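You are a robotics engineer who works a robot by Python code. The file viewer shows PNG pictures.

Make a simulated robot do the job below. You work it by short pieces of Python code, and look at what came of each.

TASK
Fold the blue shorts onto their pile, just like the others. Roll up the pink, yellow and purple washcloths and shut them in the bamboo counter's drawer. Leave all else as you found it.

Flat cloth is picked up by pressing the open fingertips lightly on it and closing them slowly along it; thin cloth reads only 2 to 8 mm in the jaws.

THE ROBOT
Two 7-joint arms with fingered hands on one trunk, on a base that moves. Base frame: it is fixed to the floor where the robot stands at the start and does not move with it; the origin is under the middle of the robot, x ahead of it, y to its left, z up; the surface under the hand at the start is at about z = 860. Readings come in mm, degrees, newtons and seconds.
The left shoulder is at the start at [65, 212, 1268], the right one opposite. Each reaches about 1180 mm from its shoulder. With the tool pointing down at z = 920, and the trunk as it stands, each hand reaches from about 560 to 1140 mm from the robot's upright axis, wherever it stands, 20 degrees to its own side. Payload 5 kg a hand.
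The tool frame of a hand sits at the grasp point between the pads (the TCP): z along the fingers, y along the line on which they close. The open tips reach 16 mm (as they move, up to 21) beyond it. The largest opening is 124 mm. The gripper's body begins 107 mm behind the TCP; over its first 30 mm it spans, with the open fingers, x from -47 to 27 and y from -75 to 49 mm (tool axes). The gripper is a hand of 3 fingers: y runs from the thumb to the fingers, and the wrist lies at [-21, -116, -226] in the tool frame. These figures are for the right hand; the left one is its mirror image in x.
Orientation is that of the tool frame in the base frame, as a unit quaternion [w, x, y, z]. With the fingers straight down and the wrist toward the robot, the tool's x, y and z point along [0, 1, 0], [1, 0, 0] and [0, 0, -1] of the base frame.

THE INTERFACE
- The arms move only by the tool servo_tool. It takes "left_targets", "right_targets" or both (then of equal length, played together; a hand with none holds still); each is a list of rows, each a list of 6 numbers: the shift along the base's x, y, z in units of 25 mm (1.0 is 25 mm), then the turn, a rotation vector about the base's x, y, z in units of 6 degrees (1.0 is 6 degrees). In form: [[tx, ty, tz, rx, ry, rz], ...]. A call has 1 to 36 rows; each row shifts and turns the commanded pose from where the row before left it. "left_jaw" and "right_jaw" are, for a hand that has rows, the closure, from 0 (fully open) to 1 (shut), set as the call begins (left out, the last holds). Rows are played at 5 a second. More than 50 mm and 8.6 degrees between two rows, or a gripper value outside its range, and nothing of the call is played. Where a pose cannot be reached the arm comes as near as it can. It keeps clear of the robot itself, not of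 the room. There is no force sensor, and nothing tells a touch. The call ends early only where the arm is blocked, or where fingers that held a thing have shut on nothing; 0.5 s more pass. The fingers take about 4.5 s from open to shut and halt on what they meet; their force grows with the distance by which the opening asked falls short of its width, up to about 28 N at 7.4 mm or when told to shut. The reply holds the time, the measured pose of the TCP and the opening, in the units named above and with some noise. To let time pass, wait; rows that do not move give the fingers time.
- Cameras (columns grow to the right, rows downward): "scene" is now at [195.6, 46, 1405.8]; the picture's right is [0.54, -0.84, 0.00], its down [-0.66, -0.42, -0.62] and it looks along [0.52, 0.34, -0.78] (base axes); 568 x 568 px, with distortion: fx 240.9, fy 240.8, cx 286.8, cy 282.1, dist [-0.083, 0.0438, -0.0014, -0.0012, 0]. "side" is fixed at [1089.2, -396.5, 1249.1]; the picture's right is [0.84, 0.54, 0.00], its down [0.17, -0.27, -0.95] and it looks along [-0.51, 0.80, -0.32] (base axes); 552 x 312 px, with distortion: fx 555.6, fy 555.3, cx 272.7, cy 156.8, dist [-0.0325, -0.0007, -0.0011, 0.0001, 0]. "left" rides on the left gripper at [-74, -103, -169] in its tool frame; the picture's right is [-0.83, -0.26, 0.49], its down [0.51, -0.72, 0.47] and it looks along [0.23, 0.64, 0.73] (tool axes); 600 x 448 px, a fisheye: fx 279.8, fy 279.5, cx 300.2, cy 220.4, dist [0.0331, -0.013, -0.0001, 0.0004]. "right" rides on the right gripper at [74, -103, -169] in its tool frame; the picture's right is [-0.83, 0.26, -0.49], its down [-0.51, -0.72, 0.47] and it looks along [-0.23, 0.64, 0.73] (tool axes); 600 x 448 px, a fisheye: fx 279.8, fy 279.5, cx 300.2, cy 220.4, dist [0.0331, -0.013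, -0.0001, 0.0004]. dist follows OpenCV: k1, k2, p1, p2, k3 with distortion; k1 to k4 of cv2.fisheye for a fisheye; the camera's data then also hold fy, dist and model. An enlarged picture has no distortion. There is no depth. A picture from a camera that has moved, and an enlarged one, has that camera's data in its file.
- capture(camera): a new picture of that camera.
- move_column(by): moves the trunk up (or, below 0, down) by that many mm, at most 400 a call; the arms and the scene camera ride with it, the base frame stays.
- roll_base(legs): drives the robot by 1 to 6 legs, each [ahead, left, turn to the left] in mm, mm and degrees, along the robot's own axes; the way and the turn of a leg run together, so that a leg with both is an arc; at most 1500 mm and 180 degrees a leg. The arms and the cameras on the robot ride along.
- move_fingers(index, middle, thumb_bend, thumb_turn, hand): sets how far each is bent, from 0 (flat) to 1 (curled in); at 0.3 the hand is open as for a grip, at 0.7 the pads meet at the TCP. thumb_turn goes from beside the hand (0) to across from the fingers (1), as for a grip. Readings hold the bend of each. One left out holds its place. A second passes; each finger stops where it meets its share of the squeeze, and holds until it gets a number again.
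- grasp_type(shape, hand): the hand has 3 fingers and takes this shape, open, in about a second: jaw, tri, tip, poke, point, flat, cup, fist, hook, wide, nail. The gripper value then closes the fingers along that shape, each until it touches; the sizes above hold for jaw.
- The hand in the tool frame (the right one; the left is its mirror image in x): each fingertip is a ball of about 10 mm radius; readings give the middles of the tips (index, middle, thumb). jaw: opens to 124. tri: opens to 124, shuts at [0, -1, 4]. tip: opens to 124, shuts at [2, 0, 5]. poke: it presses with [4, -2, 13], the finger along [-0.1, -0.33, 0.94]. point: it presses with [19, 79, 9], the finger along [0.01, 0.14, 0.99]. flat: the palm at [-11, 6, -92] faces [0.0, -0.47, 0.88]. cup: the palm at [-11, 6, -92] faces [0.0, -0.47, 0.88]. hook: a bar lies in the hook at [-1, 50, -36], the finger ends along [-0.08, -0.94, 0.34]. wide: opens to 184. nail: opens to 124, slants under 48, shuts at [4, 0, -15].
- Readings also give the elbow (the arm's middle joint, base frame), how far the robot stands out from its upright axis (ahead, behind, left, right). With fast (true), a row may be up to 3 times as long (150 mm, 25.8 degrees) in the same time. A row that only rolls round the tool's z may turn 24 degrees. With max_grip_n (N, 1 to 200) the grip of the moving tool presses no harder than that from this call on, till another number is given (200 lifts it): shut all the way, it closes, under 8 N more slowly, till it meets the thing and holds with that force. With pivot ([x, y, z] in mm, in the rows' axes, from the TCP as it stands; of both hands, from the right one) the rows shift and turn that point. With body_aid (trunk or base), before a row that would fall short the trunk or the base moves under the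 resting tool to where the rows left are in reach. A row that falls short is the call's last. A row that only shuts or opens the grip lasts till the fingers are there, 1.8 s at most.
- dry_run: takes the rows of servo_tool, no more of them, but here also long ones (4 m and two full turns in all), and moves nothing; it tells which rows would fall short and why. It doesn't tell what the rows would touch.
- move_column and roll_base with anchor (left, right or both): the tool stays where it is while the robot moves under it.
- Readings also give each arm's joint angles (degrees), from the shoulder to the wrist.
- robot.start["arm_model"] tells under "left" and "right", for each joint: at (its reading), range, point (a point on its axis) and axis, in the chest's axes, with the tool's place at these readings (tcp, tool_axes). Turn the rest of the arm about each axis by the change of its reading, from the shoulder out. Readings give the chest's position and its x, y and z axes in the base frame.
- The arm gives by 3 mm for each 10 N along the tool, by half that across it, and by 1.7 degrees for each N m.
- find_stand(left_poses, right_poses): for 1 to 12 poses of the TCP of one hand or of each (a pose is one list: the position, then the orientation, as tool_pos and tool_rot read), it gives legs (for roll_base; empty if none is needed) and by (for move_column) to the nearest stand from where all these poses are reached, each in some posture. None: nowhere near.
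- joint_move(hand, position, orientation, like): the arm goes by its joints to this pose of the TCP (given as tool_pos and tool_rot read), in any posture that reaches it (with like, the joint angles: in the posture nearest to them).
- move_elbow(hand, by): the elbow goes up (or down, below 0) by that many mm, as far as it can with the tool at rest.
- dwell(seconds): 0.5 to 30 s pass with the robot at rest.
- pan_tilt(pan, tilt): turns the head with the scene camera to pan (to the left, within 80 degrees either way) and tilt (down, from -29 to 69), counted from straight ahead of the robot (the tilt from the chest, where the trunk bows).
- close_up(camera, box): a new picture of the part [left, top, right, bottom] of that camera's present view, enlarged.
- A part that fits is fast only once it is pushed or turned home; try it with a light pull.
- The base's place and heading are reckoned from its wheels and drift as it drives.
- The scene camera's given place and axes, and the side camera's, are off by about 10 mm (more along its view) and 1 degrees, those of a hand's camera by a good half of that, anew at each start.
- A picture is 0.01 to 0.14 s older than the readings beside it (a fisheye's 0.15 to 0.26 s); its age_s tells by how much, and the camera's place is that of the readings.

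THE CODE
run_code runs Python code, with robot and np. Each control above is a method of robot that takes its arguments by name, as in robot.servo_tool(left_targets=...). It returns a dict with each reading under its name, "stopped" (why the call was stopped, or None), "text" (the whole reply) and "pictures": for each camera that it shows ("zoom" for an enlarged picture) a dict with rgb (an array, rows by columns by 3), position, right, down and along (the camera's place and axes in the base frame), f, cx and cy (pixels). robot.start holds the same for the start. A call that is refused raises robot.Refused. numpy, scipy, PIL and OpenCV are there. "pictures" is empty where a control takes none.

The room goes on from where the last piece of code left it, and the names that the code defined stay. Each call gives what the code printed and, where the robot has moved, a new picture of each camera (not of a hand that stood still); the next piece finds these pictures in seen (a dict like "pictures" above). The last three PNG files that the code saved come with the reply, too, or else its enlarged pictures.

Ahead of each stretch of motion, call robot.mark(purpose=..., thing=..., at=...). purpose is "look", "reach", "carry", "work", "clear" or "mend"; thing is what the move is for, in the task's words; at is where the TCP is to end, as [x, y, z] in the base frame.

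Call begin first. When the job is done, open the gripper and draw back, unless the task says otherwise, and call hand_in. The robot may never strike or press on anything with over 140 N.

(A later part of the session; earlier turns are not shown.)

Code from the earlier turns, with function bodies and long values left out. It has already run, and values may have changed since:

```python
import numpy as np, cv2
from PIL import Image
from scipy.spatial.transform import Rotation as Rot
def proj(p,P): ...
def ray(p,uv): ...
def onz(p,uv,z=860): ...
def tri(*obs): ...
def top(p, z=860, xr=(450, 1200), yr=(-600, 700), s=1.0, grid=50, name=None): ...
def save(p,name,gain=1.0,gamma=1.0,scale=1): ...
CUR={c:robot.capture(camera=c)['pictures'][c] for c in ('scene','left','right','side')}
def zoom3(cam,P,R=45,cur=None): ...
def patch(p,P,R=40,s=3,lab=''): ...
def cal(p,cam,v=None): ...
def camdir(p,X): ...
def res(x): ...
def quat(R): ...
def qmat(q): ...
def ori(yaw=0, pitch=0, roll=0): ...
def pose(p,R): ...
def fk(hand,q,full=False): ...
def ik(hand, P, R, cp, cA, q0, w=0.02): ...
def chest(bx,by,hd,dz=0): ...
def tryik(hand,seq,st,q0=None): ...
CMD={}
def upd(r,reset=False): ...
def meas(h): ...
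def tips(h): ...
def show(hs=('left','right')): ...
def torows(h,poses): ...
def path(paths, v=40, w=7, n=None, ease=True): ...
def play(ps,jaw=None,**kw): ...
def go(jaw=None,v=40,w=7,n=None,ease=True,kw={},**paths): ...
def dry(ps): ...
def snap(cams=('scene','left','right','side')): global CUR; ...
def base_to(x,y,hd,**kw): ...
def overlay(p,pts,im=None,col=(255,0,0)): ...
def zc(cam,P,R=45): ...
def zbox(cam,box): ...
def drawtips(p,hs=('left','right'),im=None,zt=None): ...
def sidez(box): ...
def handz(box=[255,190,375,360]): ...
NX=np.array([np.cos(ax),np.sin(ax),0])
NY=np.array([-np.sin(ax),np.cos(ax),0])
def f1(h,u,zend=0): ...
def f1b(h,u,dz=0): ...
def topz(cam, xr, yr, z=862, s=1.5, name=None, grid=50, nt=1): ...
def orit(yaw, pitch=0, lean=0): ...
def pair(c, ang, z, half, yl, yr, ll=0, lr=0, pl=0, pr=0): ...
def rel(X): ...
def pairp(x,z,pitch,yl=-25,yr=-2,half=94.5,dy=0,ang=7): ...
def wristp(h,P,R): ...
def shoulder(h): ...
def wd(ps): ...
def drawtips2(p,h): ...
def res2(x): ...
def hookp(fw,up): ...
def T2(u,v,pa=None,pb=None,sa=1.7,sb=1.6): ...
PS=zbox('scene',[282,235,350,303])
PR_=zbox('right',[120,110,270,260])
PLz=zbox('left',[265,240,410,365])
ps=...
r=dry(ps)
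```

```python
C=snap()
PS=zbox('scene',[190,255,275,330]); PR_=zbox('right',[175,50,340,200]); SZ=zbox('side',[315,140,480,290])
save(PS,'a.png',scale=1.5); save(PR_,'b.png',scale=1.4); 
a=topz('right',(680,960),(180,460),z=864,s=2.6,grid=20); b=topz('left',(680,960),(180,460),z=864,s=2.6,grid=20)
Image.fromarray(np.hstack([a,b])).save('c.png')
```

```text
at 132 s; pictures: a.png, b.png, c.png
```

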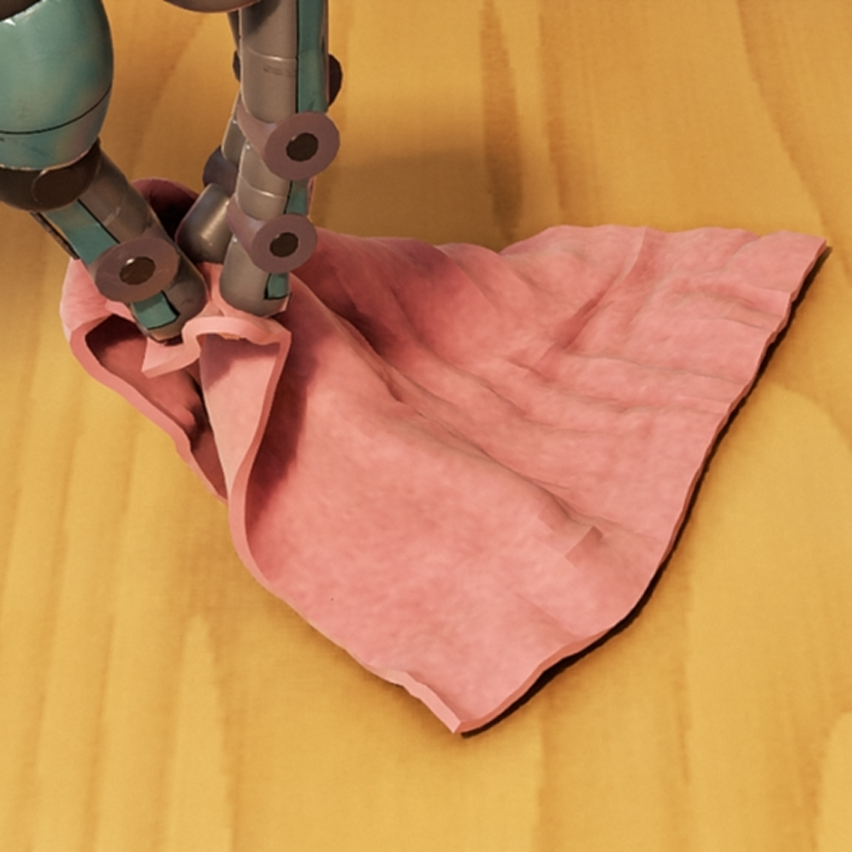

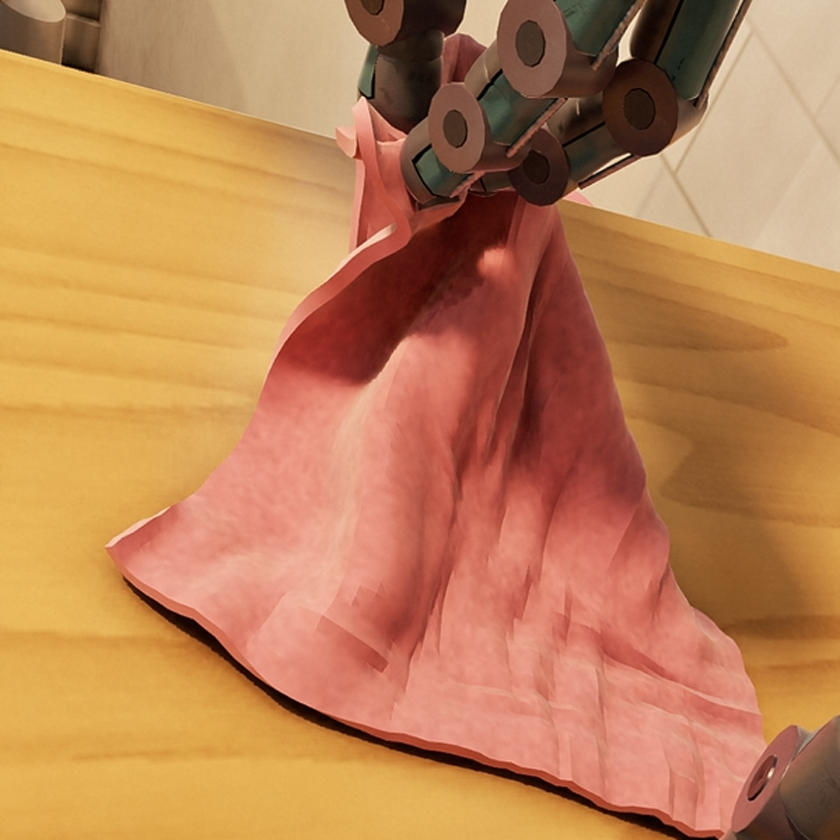

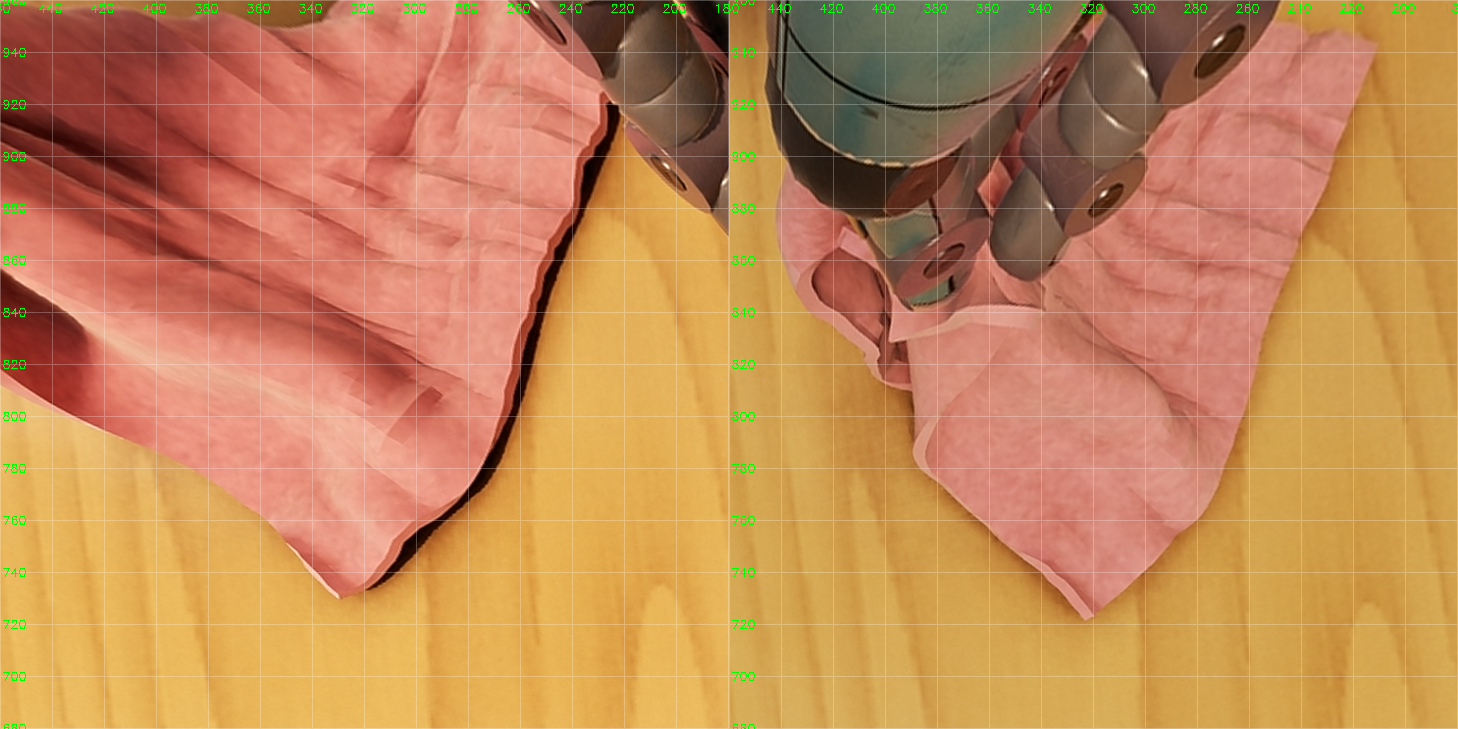

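```python
ps=path(dict(left=[([812,440,965],ori(-52,0)),([822,500,935],ori(-55,0))],right=[([755,200,965],ori(42,0)),([745,300,925],ori(28,0))]),v=20)
r=dry(ps)
if 'every row' in r['text']:
    robot.mark(purpose='work',thing='spread the pink washcloth',at=[822,500,935])
    play(ps); show()
    C=snap()
    a=topz('right',(680,1060),(180,560),z=864,s=2,grid=20); b=topz('scene',(680,1060),(180,560),z=864,s=2,grid=20)
    Image.fromarray(np.hstack([a,b])).save('c.png')
```

```text
every row is in reach
left fingertips at the last pose, as now bent (base frame): [[816.0, 489.0, 930.0], [839.0, 504.0, 929.0], [813.0, 512.0, 931.0]]
right fingertips at the last pose, as now bent (base frame): [[771.0, 324.0, 919.0], [782.0, 303.0, 919.0], [713.0, 284.0, 920.0]]
t 135.1 stopped None base [58.7, 182.7, 7.5] chest [105.9, 188.5, 1275.2]
left [822.5 499.4 935.2] err [ 0.5 -0.6  0.2] rot err [ 0.03 -0.11  0.28] open 0.0 bend [0.7, 0.7, 0.68, 1.0] 
   tips [[-11.2, 5.3, 4.9], [15.0, 6.5, 5.6], [-0.2, -15.3, 3.7]] world [[816.4, 488.6, 930.3], [838.5, 502.8, 929.6], [813.5, 511.8, 931.5]] 
   q [106.5, 51.3, -90.7, 87.6, 104.6, -50.1, -33.5] elbow [374.0, 789.9, 1220.0]
right [745.1 300.3 923.9] err [ 0.1  0.3 -1.1] rot err [-0.04  0.16 -0.1 ] open 49.0 bend [0.54, 0.54, 0.54, 1.0] 
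   tips [[7.8, 34.8, 4.8], [-15.1, 34.1, 4.6], [0.4, -35.6, 3.8]] world [[772.2, 323.5, 919.0], [782.3, 302.9, 919.2], [713.4, 284.0, 920.2]] 
   q [87.9, 32.9, -72.8, 112.4, 40.3, -77.8, 54.3] elbow [557.1, -199.9, 1086.0]
at 135 s; pictures: scene, right, left, side, c.png
```

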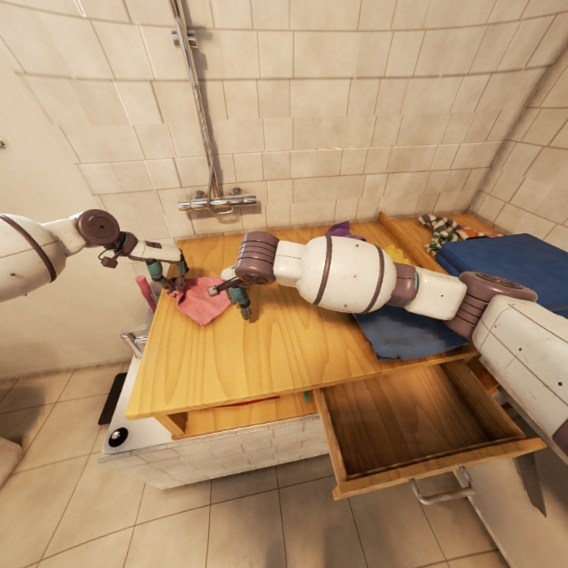

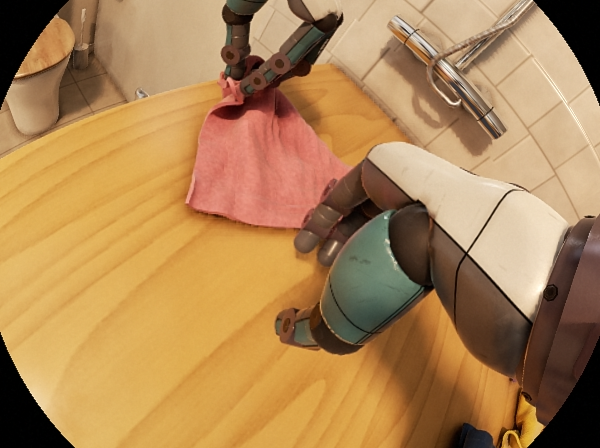

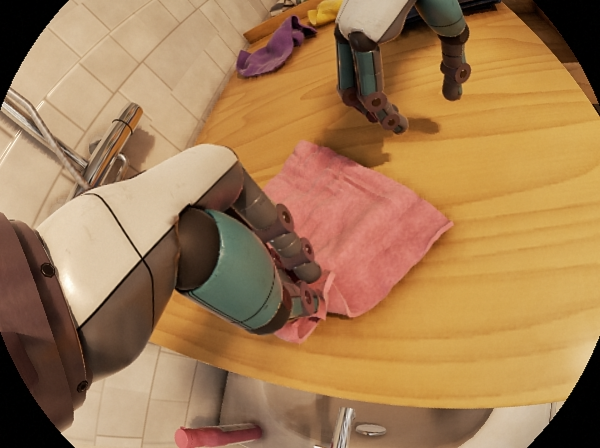

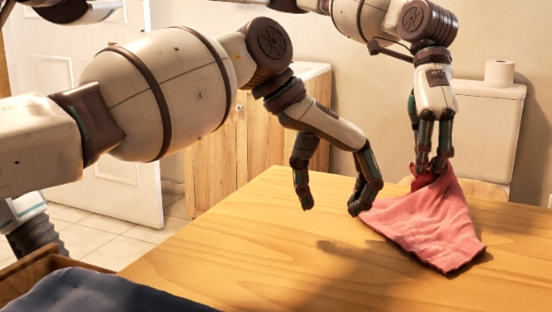

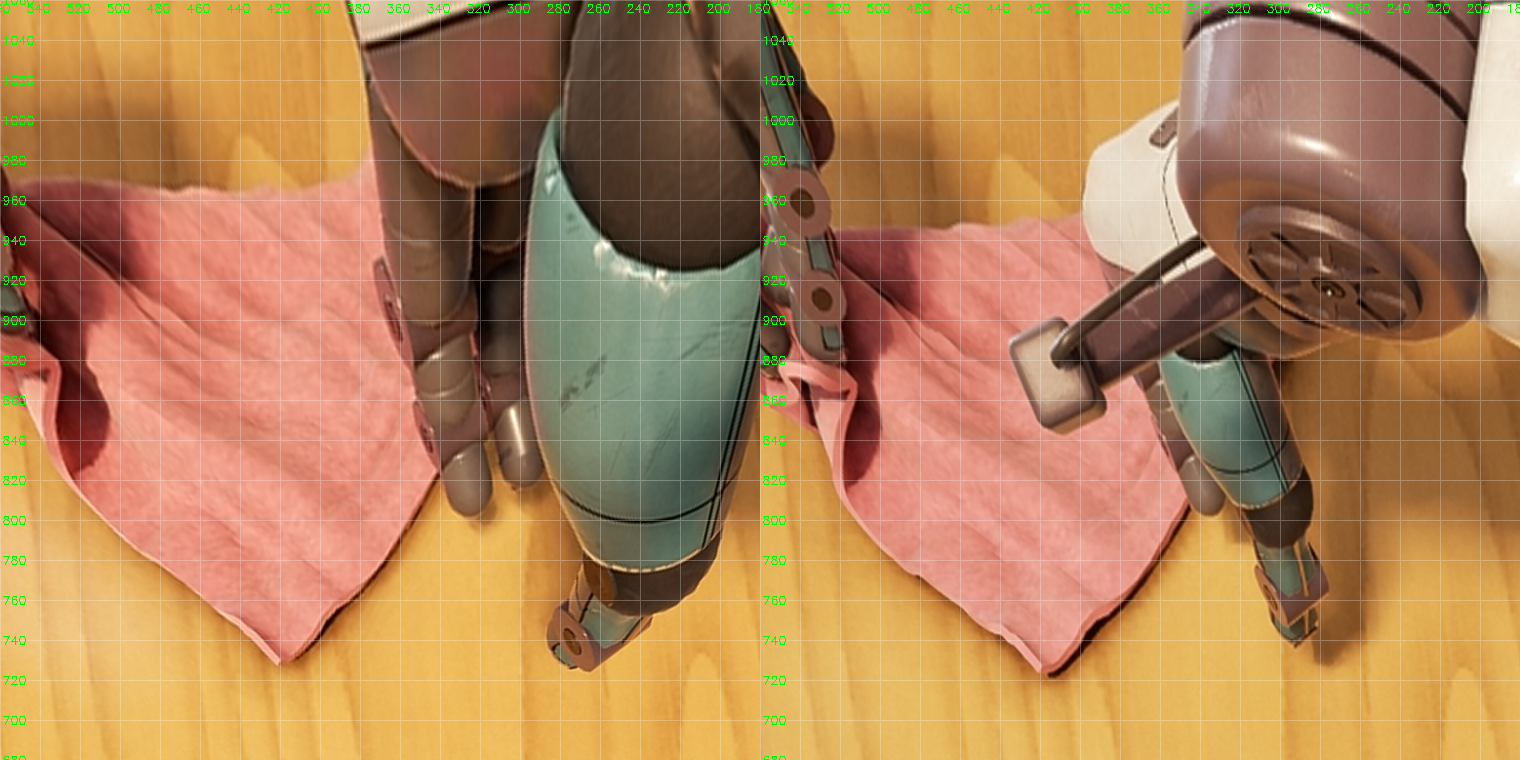

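```python
RR=ori(-15,1.5)
ps=path(dict(left=[([823,501,934],ori(-62,16)),([824,502,933],ori(-65,30)),([824,502,933],ori(-65,30))],right=[([752,370,925],ori(3,1)),([766,404,900],RR),([766,405,876.5],RR)]),v=14,w=7)
r=dry(ps)
if 'every row' in r['text']:
    robot.mark(purpose='reach',thing='pink washcloth: second corner',at=[766,405,877])
    play(ps,jaw=dict(right=0.65)); show()
    C=snap(); a=zbox('right',[230,190,370,370]); b=zbox('left',[330,130,490,290]); save(np.hstack([a['rgb'],b['rgb']]),'a.png',gamma=0.8)
```

```text
every row is in reach
left fingertips at the last pose, as now bent (base frame): [[817.0, 491.0, 931.0], [842.0, 501.0, 931.0], [819.0, 511.0, 922.0]]
right fingertips at the last pose, as now bent (base frame): [[801.0, 405.0, 872.0], [795.0, 382.0, 872.0], [731.0, 415.0, 871.0]]
t 138.6 stopped None base [58.7, 182.7, 7.5] chest [105.0, 188.3, 1275.7]
left [823.8 501.8 933.2] err [-0.2 -0.2  0.2] rot err [0.17 0.1  0.22] open 0.0 bend [0.7, 0.7, 0.69, 1.0] 
   tips [[-11.2, 5.3, 6.3], [12.6, 7.4, 7.2], [-0.9, -14.1, 3.8]] world [[817.0, 490.0, 930.4], [839.5, 498.1, 930.6], [818.6, 510.8, 922.9]] 
   q [85.5, 53.8, -69.2, 80.5, 138.3, -48.8, -77.1] elbow [325.0, 799.0, 1127.1]
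right [766.1 405.9 882.3] err [0.1 0.9 5.8] rot err [0.47 0.21 0.05] open 42.6 bend [0.56, 0.56, 0.56, 1.0] 
   tips [[8.0, 31.2, 4.8], [-15.1, 30.9, 5.5], [0.3, -31.9, 3.9]] world [[798.4, 405.6, 878.2], [792.2, 383.3, 877.3], [735.4, 414.4, 877.7]] 
   q [85.2, 10.3, -74.6, 94.5, 22.3, -104.0, 91.2] elbow [573.9, -17.0, 1039.9]
at 139 s; pictures: scene, right, left, side, a.png
```

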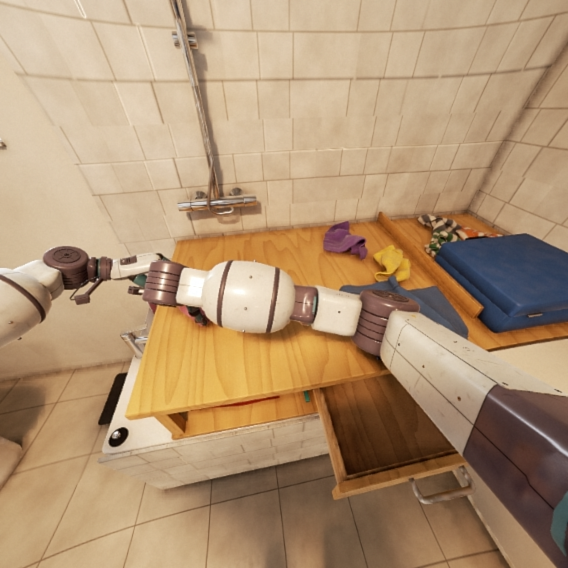

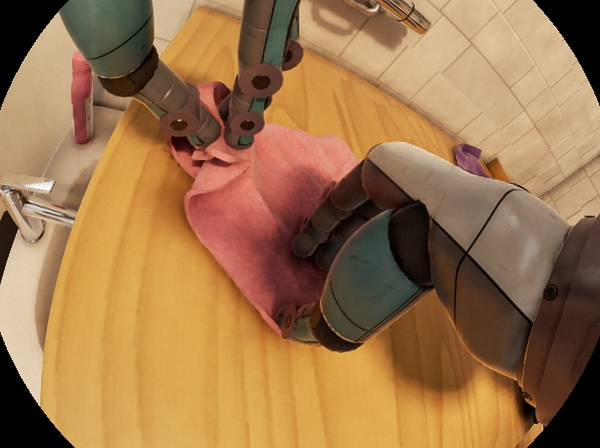

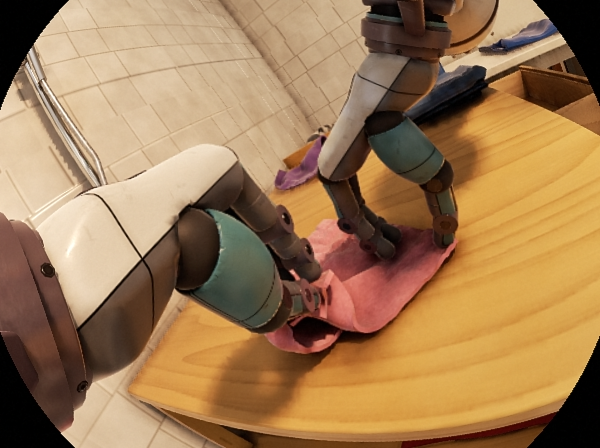

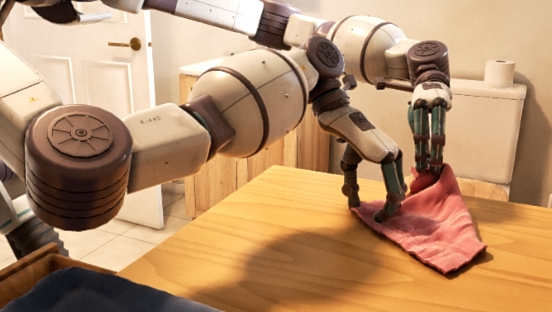

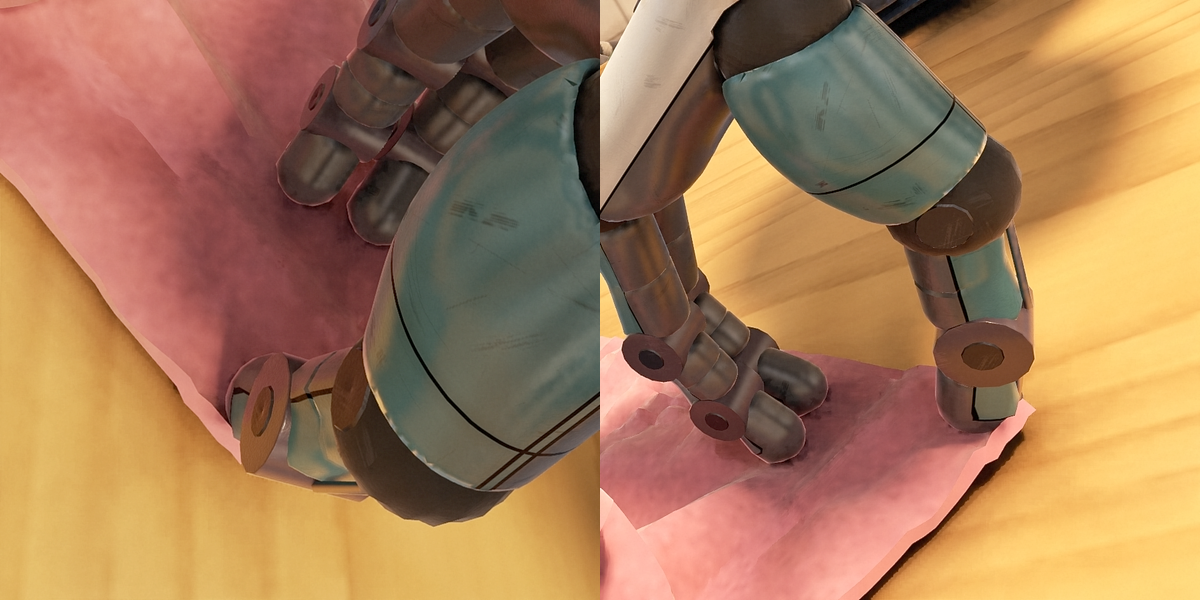

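```python
robot.mark(purpose='work',thing='pink washcloth: pinch the second corner',at=[766,405,879])
play({'right':[(np.array([766,405,879.]),RR)]*11},jaw=dict(right=1)); show(['right'])
ps=path(dict(left=[([818,498,945],ori(-66,26)),([780,465,1030],ori(-68,18)),([715,420,1125],ori(-68,12))],right=[([764,400,910],ori(-12,1)),([750,335,1020],ori(5,1)),([733,278,1125],ori(20,0))]),v=22)
r=dry(ps)
if 'every row' in r['text']:
    robot.mark(purpose='work',thing='spread the pink washcloth',at=[733,278,1125])
    play(ps); show()
```

```text
t 141.2 stopped None base [58.7, 182.7, 7.5] chest [105.4, 188.7, 1275.6]
right [764.7 406.5 882.7] err [-1.3  1.5  3.7] rot err [0.06 0.18 0.05] open 0.0 bend [0.7, 0.72, 0.68, 1.0] 
   tips [[9.6, 4.1, 5.0], [-15.5, 2.4, 1.5], [-0.7, -15.3, 3.7]] world [[771.2, 414.7, 877.8], [763.1, 390.9, 881.3], [749.8, 409.7, 878.7]] 
   q [85.2, 10.2, -74.7, 94.6, 22.3, -104.4, 91.1] elbow [573.8, -15.9, 1040.0]
every row is in reach
left fingertips at the last pose, as now bent (base frame): [[708.0, 409.0, 1120.0], [730.0, 417.0, 1119.0], [709.0, 431.0, 1118.0]]
right fingertips at the last pose, as now bent (base frame): [[734.0, 288.0, 1119.0], [740.0, 265.0, 1123.0], [720.0, 274.0, 1120.0]]
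t 145.4 stopped None base [58.7, 182.7, 7.5] chest [106.2, 188.6, 1274.9]
left [ 714.6  418.8 1124.9] err [-0.4 -1.2 -0.1] rot err [-0.09  0.22  0.12] open 0.0 bend [0.7, 0.7, 0.69, 1.0] 
   tips [[-11.1, 5.3, 6.2], [12.5, 5.7, 6.3], [-0.9, -14.1, 3.8]] world [[706.7, 408.6, 1120.0], [728.8, 417.1, 1119.9], [708.8, 430.5, 1118.3]] 
   q [111.9, 59.8, -79.6, 107.0, 116.6, -55.5, -34.4] elbow [316.0, 828.0, 1259.1]
right [ 732.6  278.6 1124.7] err [-0.4  0.6 -0.3] rot err [0.23 0.12 0.11] open 0.0 bend [0.7, 0.73, 0.69, 1.0] 
   tips [[8.7, 4.8, 6.2], [-14.7, 0.4, 0.8], [-1.2, -12.6, 4.3]] world [[734.1, 288.4, 1118.5], [738.0, 264.9, 1123.8], [721.2, 273.2, 1120.4]] 
   q [97.9, 30.4, -59.4, 117.1, 51.7, -98.7, 58.5] elbow [589.9, -180.0, 1160.2]
at 146 s; pictures: scene, right, left, side
```

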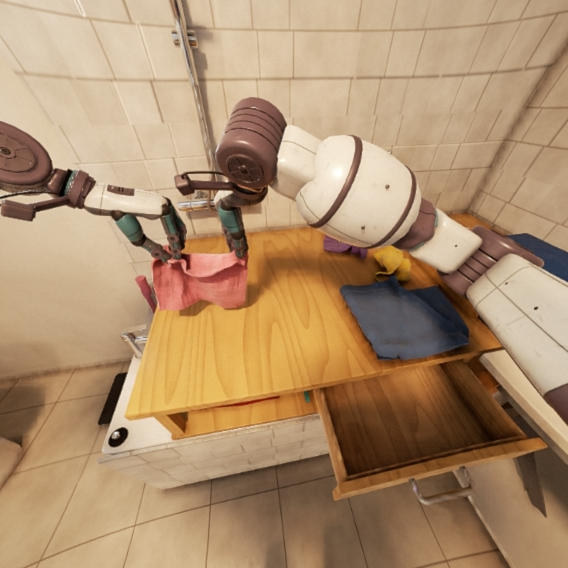

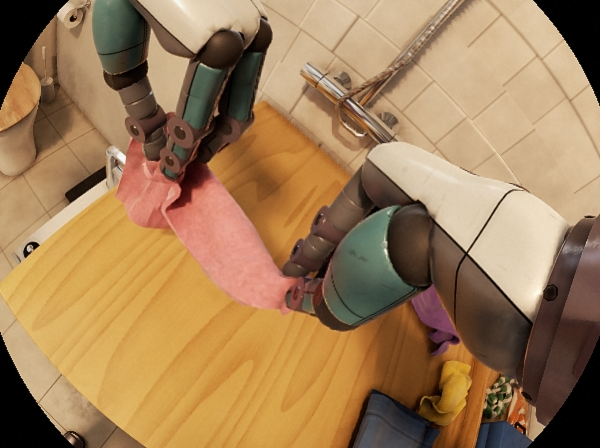

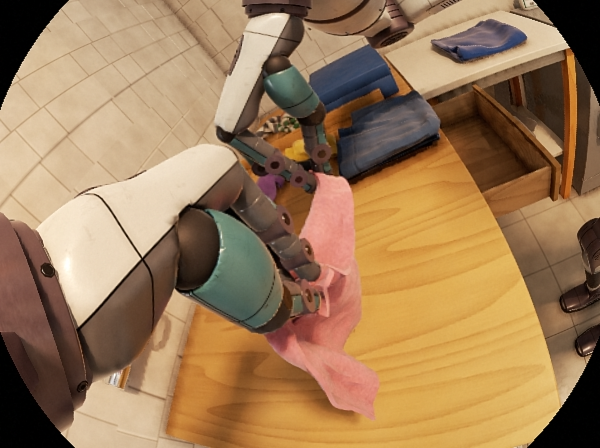

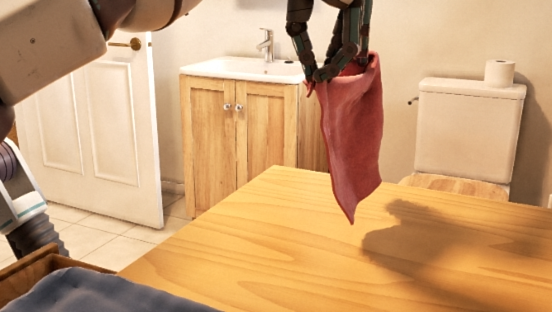

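```python
C=snap()
PS=zbox('scene',[145,235,260,320]); SZ=zbox('side',[270,30,420,235]); PLz=zbox('left',[255,160,400,430])
save(PS,'a.png',scale=1.6); save(SZ,'b.png',scale=2,gamma=0.7); save(PLz,'c.png',scale=1.5)
print('D',tri((C['side'],(352,224)),(C['scene'],(246,306))),'C',tri((C['left'],(373,417)),(C['scene'],(160,309))))
```

```text
D (array([773.8, 294.6, 892.1]), [4.6, 4.6]) C (array([707.9, 505.5, 958.8]), [1.8, 1.8])
at 147 s; pictures: a.png, b.png, c.png
```

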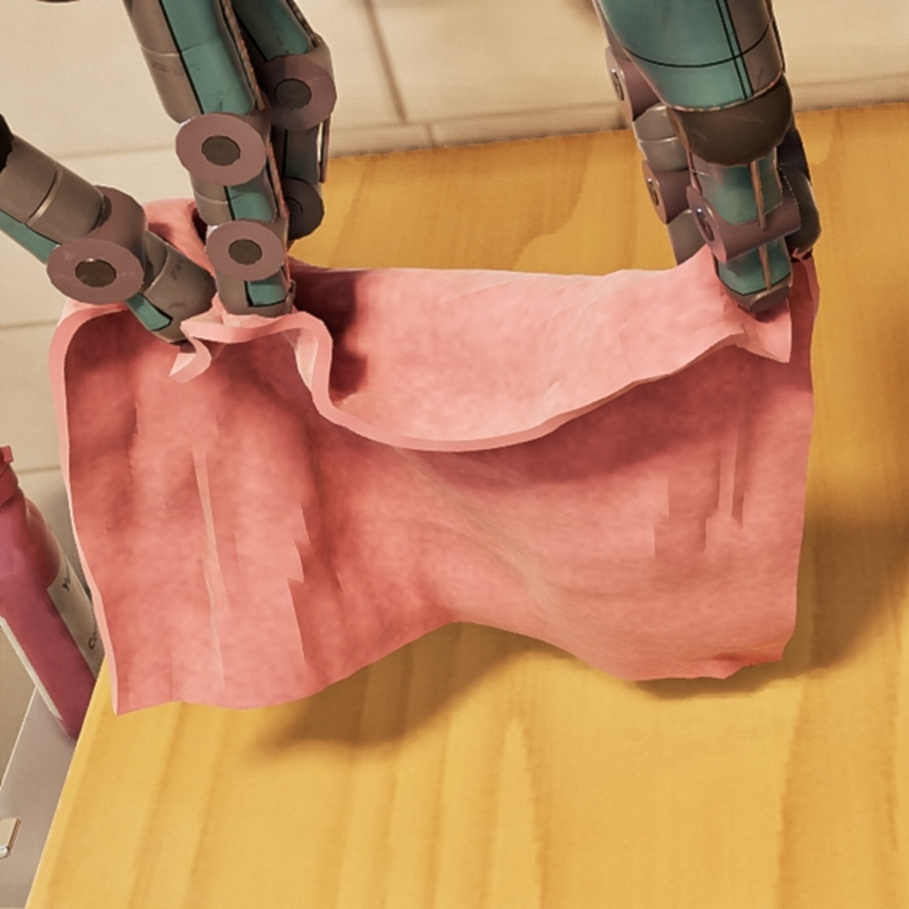

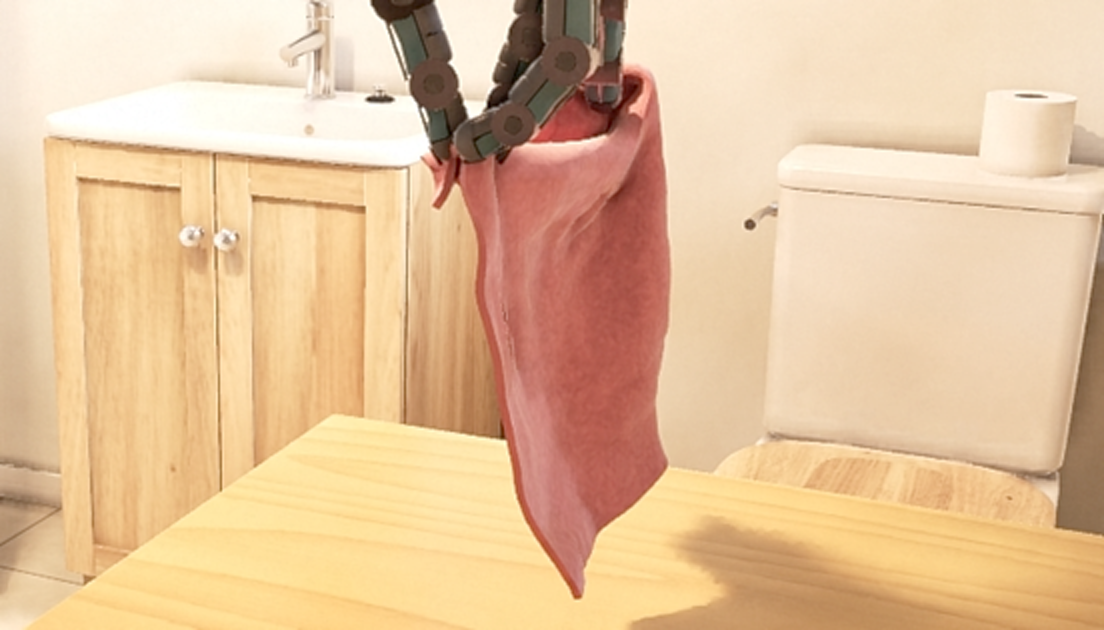

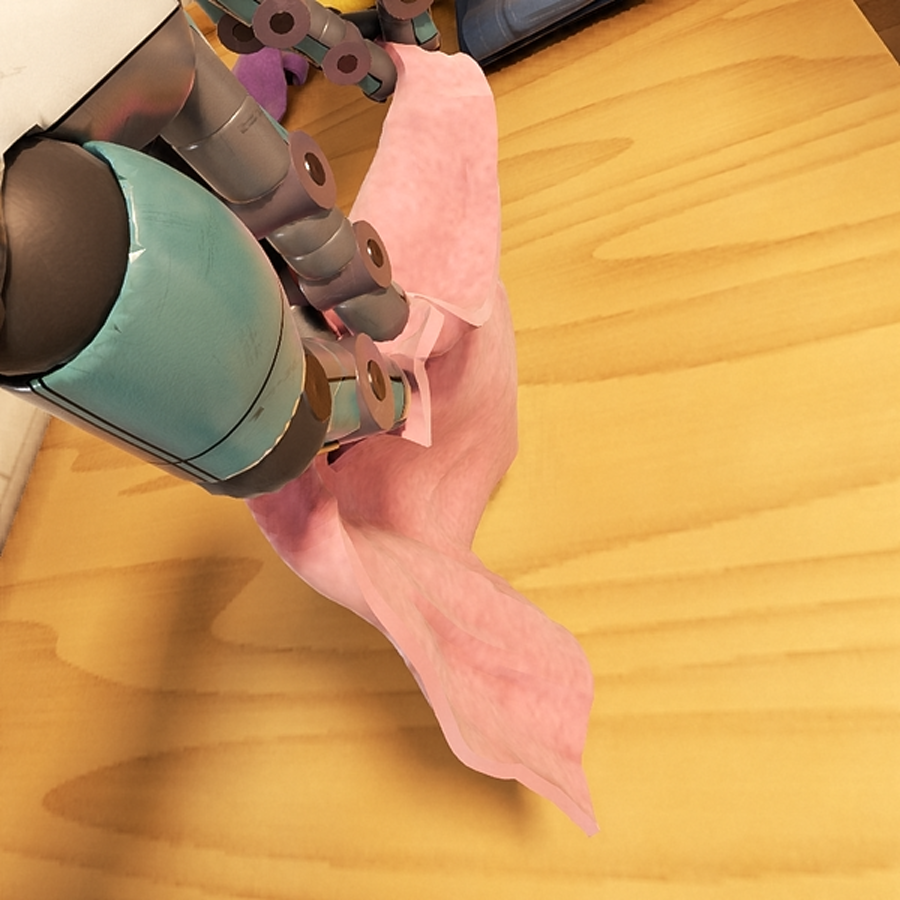

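```python
def Rw(p): # tip fingers ahead (p>0) about the counter's long axis
    return Rot.from_rotvec(-np.radians(p)*NY).as_matrix()
def cf(u,v,z): # counter frame: u ahead, v left
    return NX*u+NY*v+np.array([0,0,z])
def tocf(P): P=np.array(P); return np.round([P@NX,P@NY,P[2]],1)
print(tocf(CMD['left'][0]),tocf(CMD['right'][0]),tocf([58.7,182.7,0]))
RL0,RR0=ori(-65,12),ori(20,0)
def lay(u,z,p,dl=0,dz=0,v=160,half=74): return (cf(u+dl,v+half,z+dz),Rw(p)@RL0),(cf(u,v-half,z),Rw(p)@RR0)
seq=[lay(700,1110,-15,0,-25,185),lay(735,1078,-18,0,-28,170),lay(790,1045,-18,-3,-25),lay(850,995,-15,-8,-18),lay(905,940,-8,-14,-8),lay(925,912,0,-18,0)]
ps=path(dict(left=[s[0] for s in seq],right=[s[1] for s in seq]),v=20,w=6); print(wd(ps)); r=dry(ps)
if 'every row' in r['text']:
    robot.mark(purpose='work',thing='lay the pink washcloth flat',at=[float(v) for v in ps['right'][-1][0]])
    play(ps); show()
```

```text
[ 763.1  324.4 1125. ] [ 762.7  181.3 1125. ] [ 81.7 173.6   0. ]
{'left': [598, 582, 572, 569, 571, 577, 592, 613, 630, 647, 664, 679, 691, 704, 716, 726, 735, 743, 750, 752, 748, 747], 'right': [535, 521, 514, 513, 517, 525, 537, 557, 573, 588, 604, 618, 630, 642, 654, 664, 672, 680, 687, 689, 686, 685]}
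every row is in reach
left fingertips at the last pose, as now bent (base frame): [[862.0, 338.0, 907.0], [884.0, 347.0, 907.0], [863.0, 360.0, 905.0]]
right fingertips at the last pose, as now bent (base frame): [[908.0, 215.0, 906.0], [911.0, 191.0, 911.0], [894.0, 200.0, 908.0]]
t 152.3 stopped None base [58.7, 182.7, 7.5] chest [106.2, 188.6, 1274.9]
left [869.3 347.7 911. ] err [-0.01 -1.17 -1.  ] rot err [-0.07 -0.18 -0.02] open 0.0 bend [0.7, 0.7, 0.69, 1.0] 
   tips [[-11.5, 4.6, 5.5], [12.5, 5.7, 6.3], [-0.9, -14.1, 3.8]] world [[861.3, 337.7, 906.6], [883.6, 346.7, 906.1], [863.0, 359.1, 904.3]] 
   q [98.9, 39.1, -84.2, 80.8, 111.8, -44.1, -46.4] elbow [439.1, 721.0, 1162.0]
right [905.8 205.4 911.9] err [-0.42  0.98 -0.1 ] rot err [0.01 0.41 0.11] open 0.0 bend [0.69, 0.73, 0.69, 1.0] 
   tips [[8.7, 4.8, 6.2], [-14.7, 0.4, 0.8], [-0.6, -12.9, 3.0]] world [[907.3, 215.2, 905.7], [911.2, 191.7, 911.1], [893.9, 200.4, 909.0]] 
   q [85.8, 34.0, -63.6, 92.7, 43.3, -70.8, 40.4] elbow [549.0, -210.9, 1079.0]
at 152 s; pictures: scene, right, left, side
```

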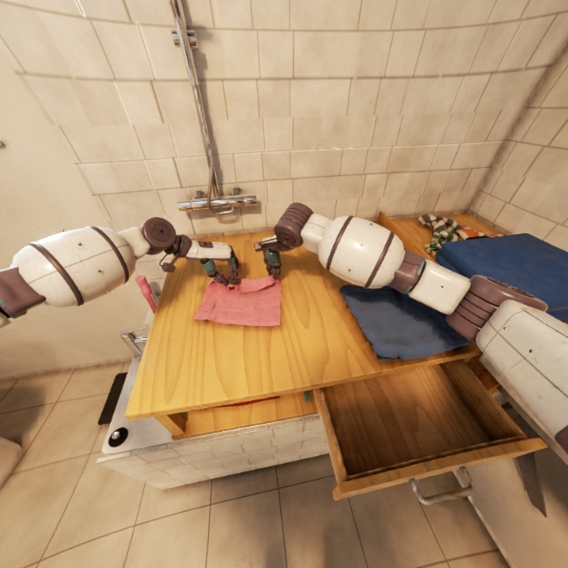

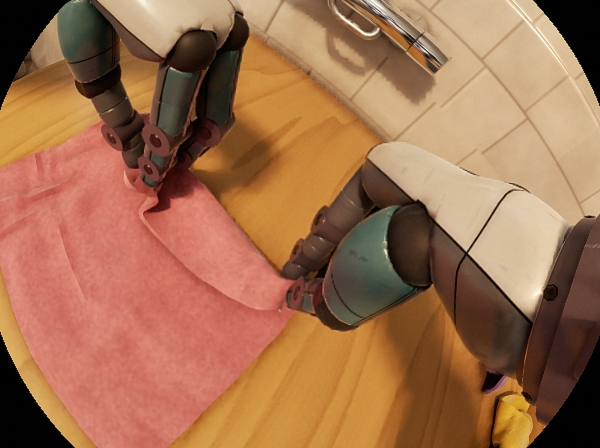

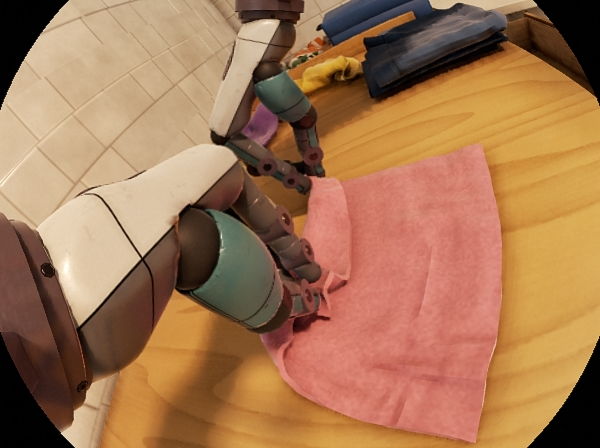

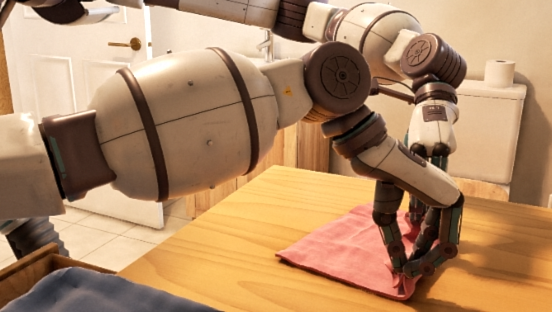

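```python
def topc(p,ur,vr,z=863,s=2,grid=20,name=None):
    # top view in the counter frame
    Rz=np.array([NX,NY,[0,0,1.]]); q=dict(p)
    for k in('position','right','down','along'): q[k]=Rz@p[k]
    return top(q,z=z,xr=ur,yr=vr,s=s,grid=grid,name=name)
def zfit(cam,pts,m=3):
    p=cal(CUR[cam],cam); H,W=p['rgb'].shape[:2]; U=proj(p,np.array(pts,float)); U=U[U[:,0]>-5000]
    l,t=np.maximum(np.floor(U.min(0))-m,0); r_,b=np.minimum(np.ceil(U.max(0))+m,[W,H]); return zbox(cam,[l,t,r_,b])
def topcz(cam,ur,vr,z=863,s=2,grid=20,name=None):
    return topc(zfit(cam,[cf(u,v,z) for u in np.linspace(*ur,4) for v in np.linspace(*vr,4)]),ur,vr,z,s,grid,name)
C=snap()
topcz('scene',(680,1000),(40,380),s=2.6,name='a.png')
save(zbox('side',[340,220,450,312]),'b.png',scale=2,gamma=0.8); save(zbox('scene',[200,255,290,315]),'c.png',scale=1.7)
```

```text
at 152 s; pictures: a.png, b.png, c.png
```

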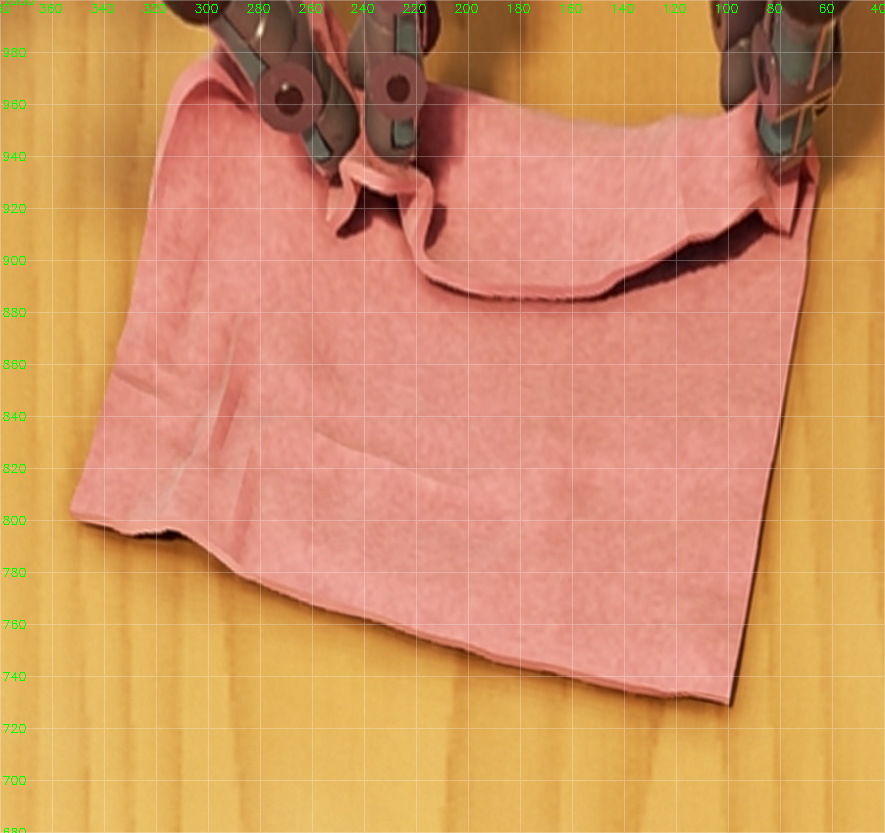

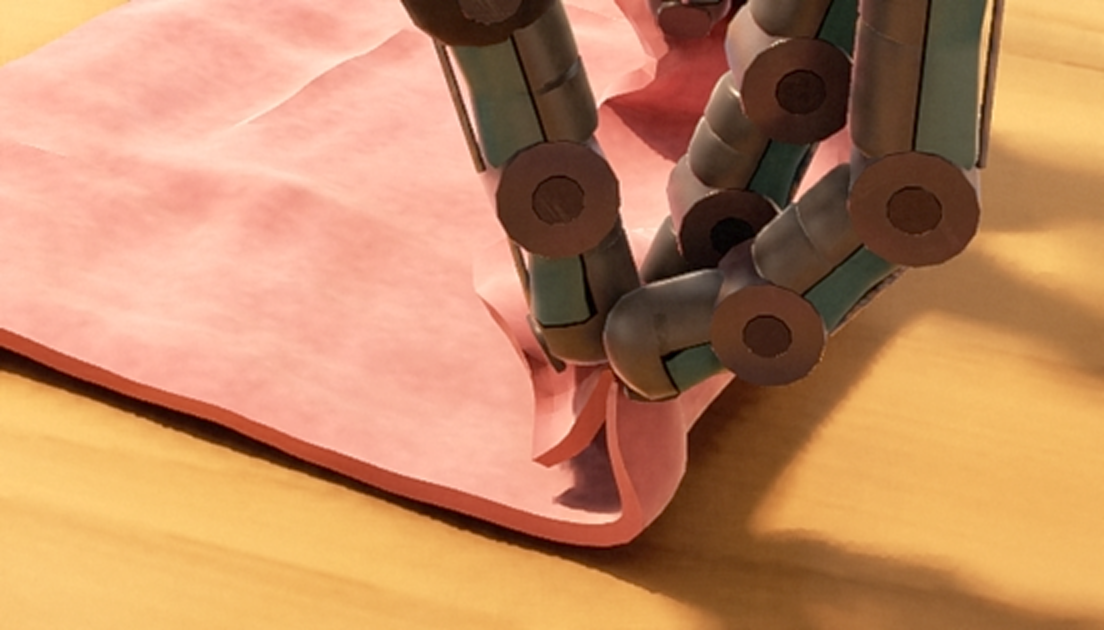

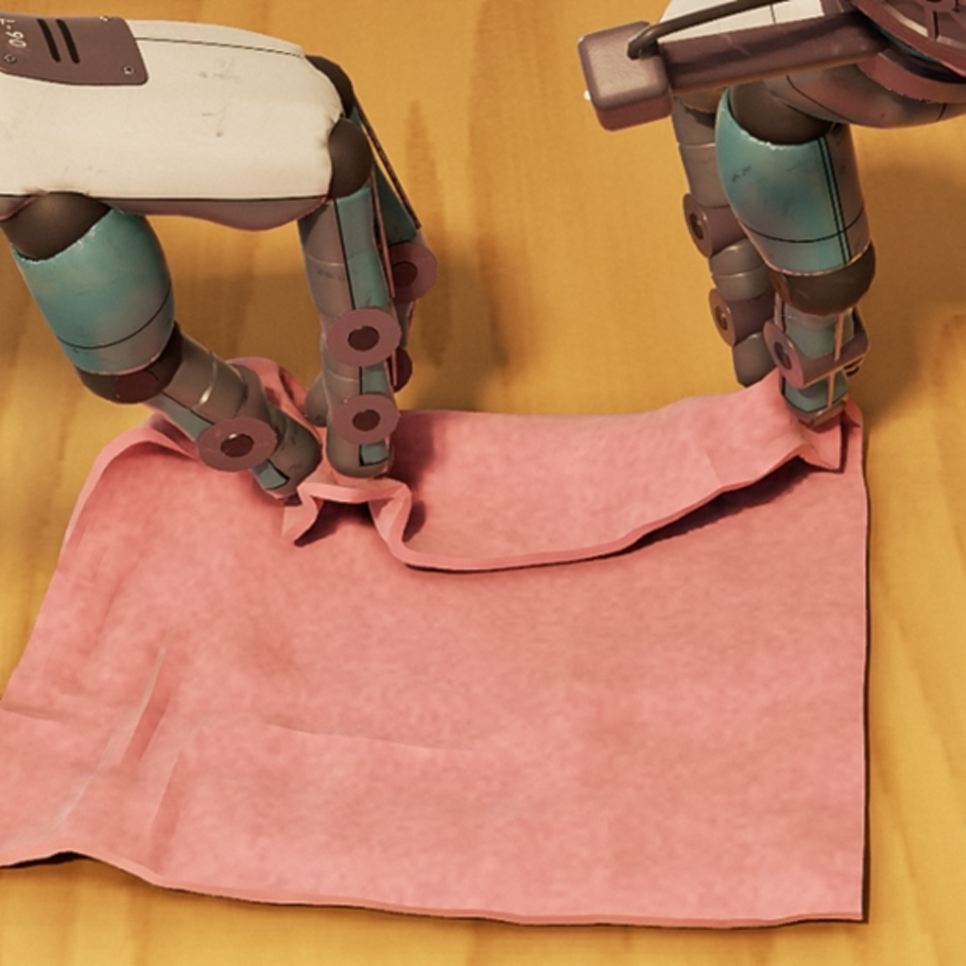

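```python
robot.mark(purpose='work',thing='roll the pink washcloth: square the first turn',at=[float(v) for v in cf(952,284,903)])
go(left=[(cf(940,265,914),ori(-66,12)),(cf(952,284,903),ori(-68,12))],right=[(cf(922,84,908),ori(14,10)),(cf(914,84,900),ori(8,22))],v=10,w=4); show()
C=snap()
topcz('scene',(680,1040),(40,380),s=2.4,name='a.png')
save(zbox('side',[340,220,450,312]),'b.png',scale=2,gamma=0.8); save(zbox('scene',[195,250,290,315]),'c.png',scale=1.7)
```

```text
t 154.8 stopped None base [58.7, 182.7, 7.5] chest [106.0, 188.3, 1275.3]
left [907.2 402.7 903.4] err [-0.29 -1.55  0.4 ] rot err [-0.03 -0.03 -0.21] open 0.0 bend [0.71, 0.71, 0.7, 1.0] 
   tips [[-8.6, 1.6, 4.4], [19.3, 3.0, 5.1], [-0.3, -9.5, 2.9]] world [[900.1, 397.2, 899.4], [926.6, 406.2, 899.0], [903.7, 410.7, 898.6]] 
   q [97.2, 36.3, -79.7, 67.7, 118.4, -53.3, -60.7] elbow [451.0, 703.0, 1149.9]
right [895.4 202.1 900. ] err [-0.17  1.08  0.  ] rot err [ 0.1  -0.06  0.03] open 0.0 bend [0.69, 0.72, 0.69, 1.0] 
   tips [[8.7, 4.8, 6.2], [-14.4, 1.7, 2.2], [-0.8, -12.1, 3.2]] world [[900.9, 211.7, 896.1], [899.8, 188.2, 898.6], [885.6, 199.9, 892.5]] 
   q [75.0, 36.6, -63.2, 105.1, 8.3, -67.8, 65.2] elbow [502.0, -236.1, 1021.1]
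at 155 s; pictures: scene, right, left, side, a.png, b.png, c.png
```

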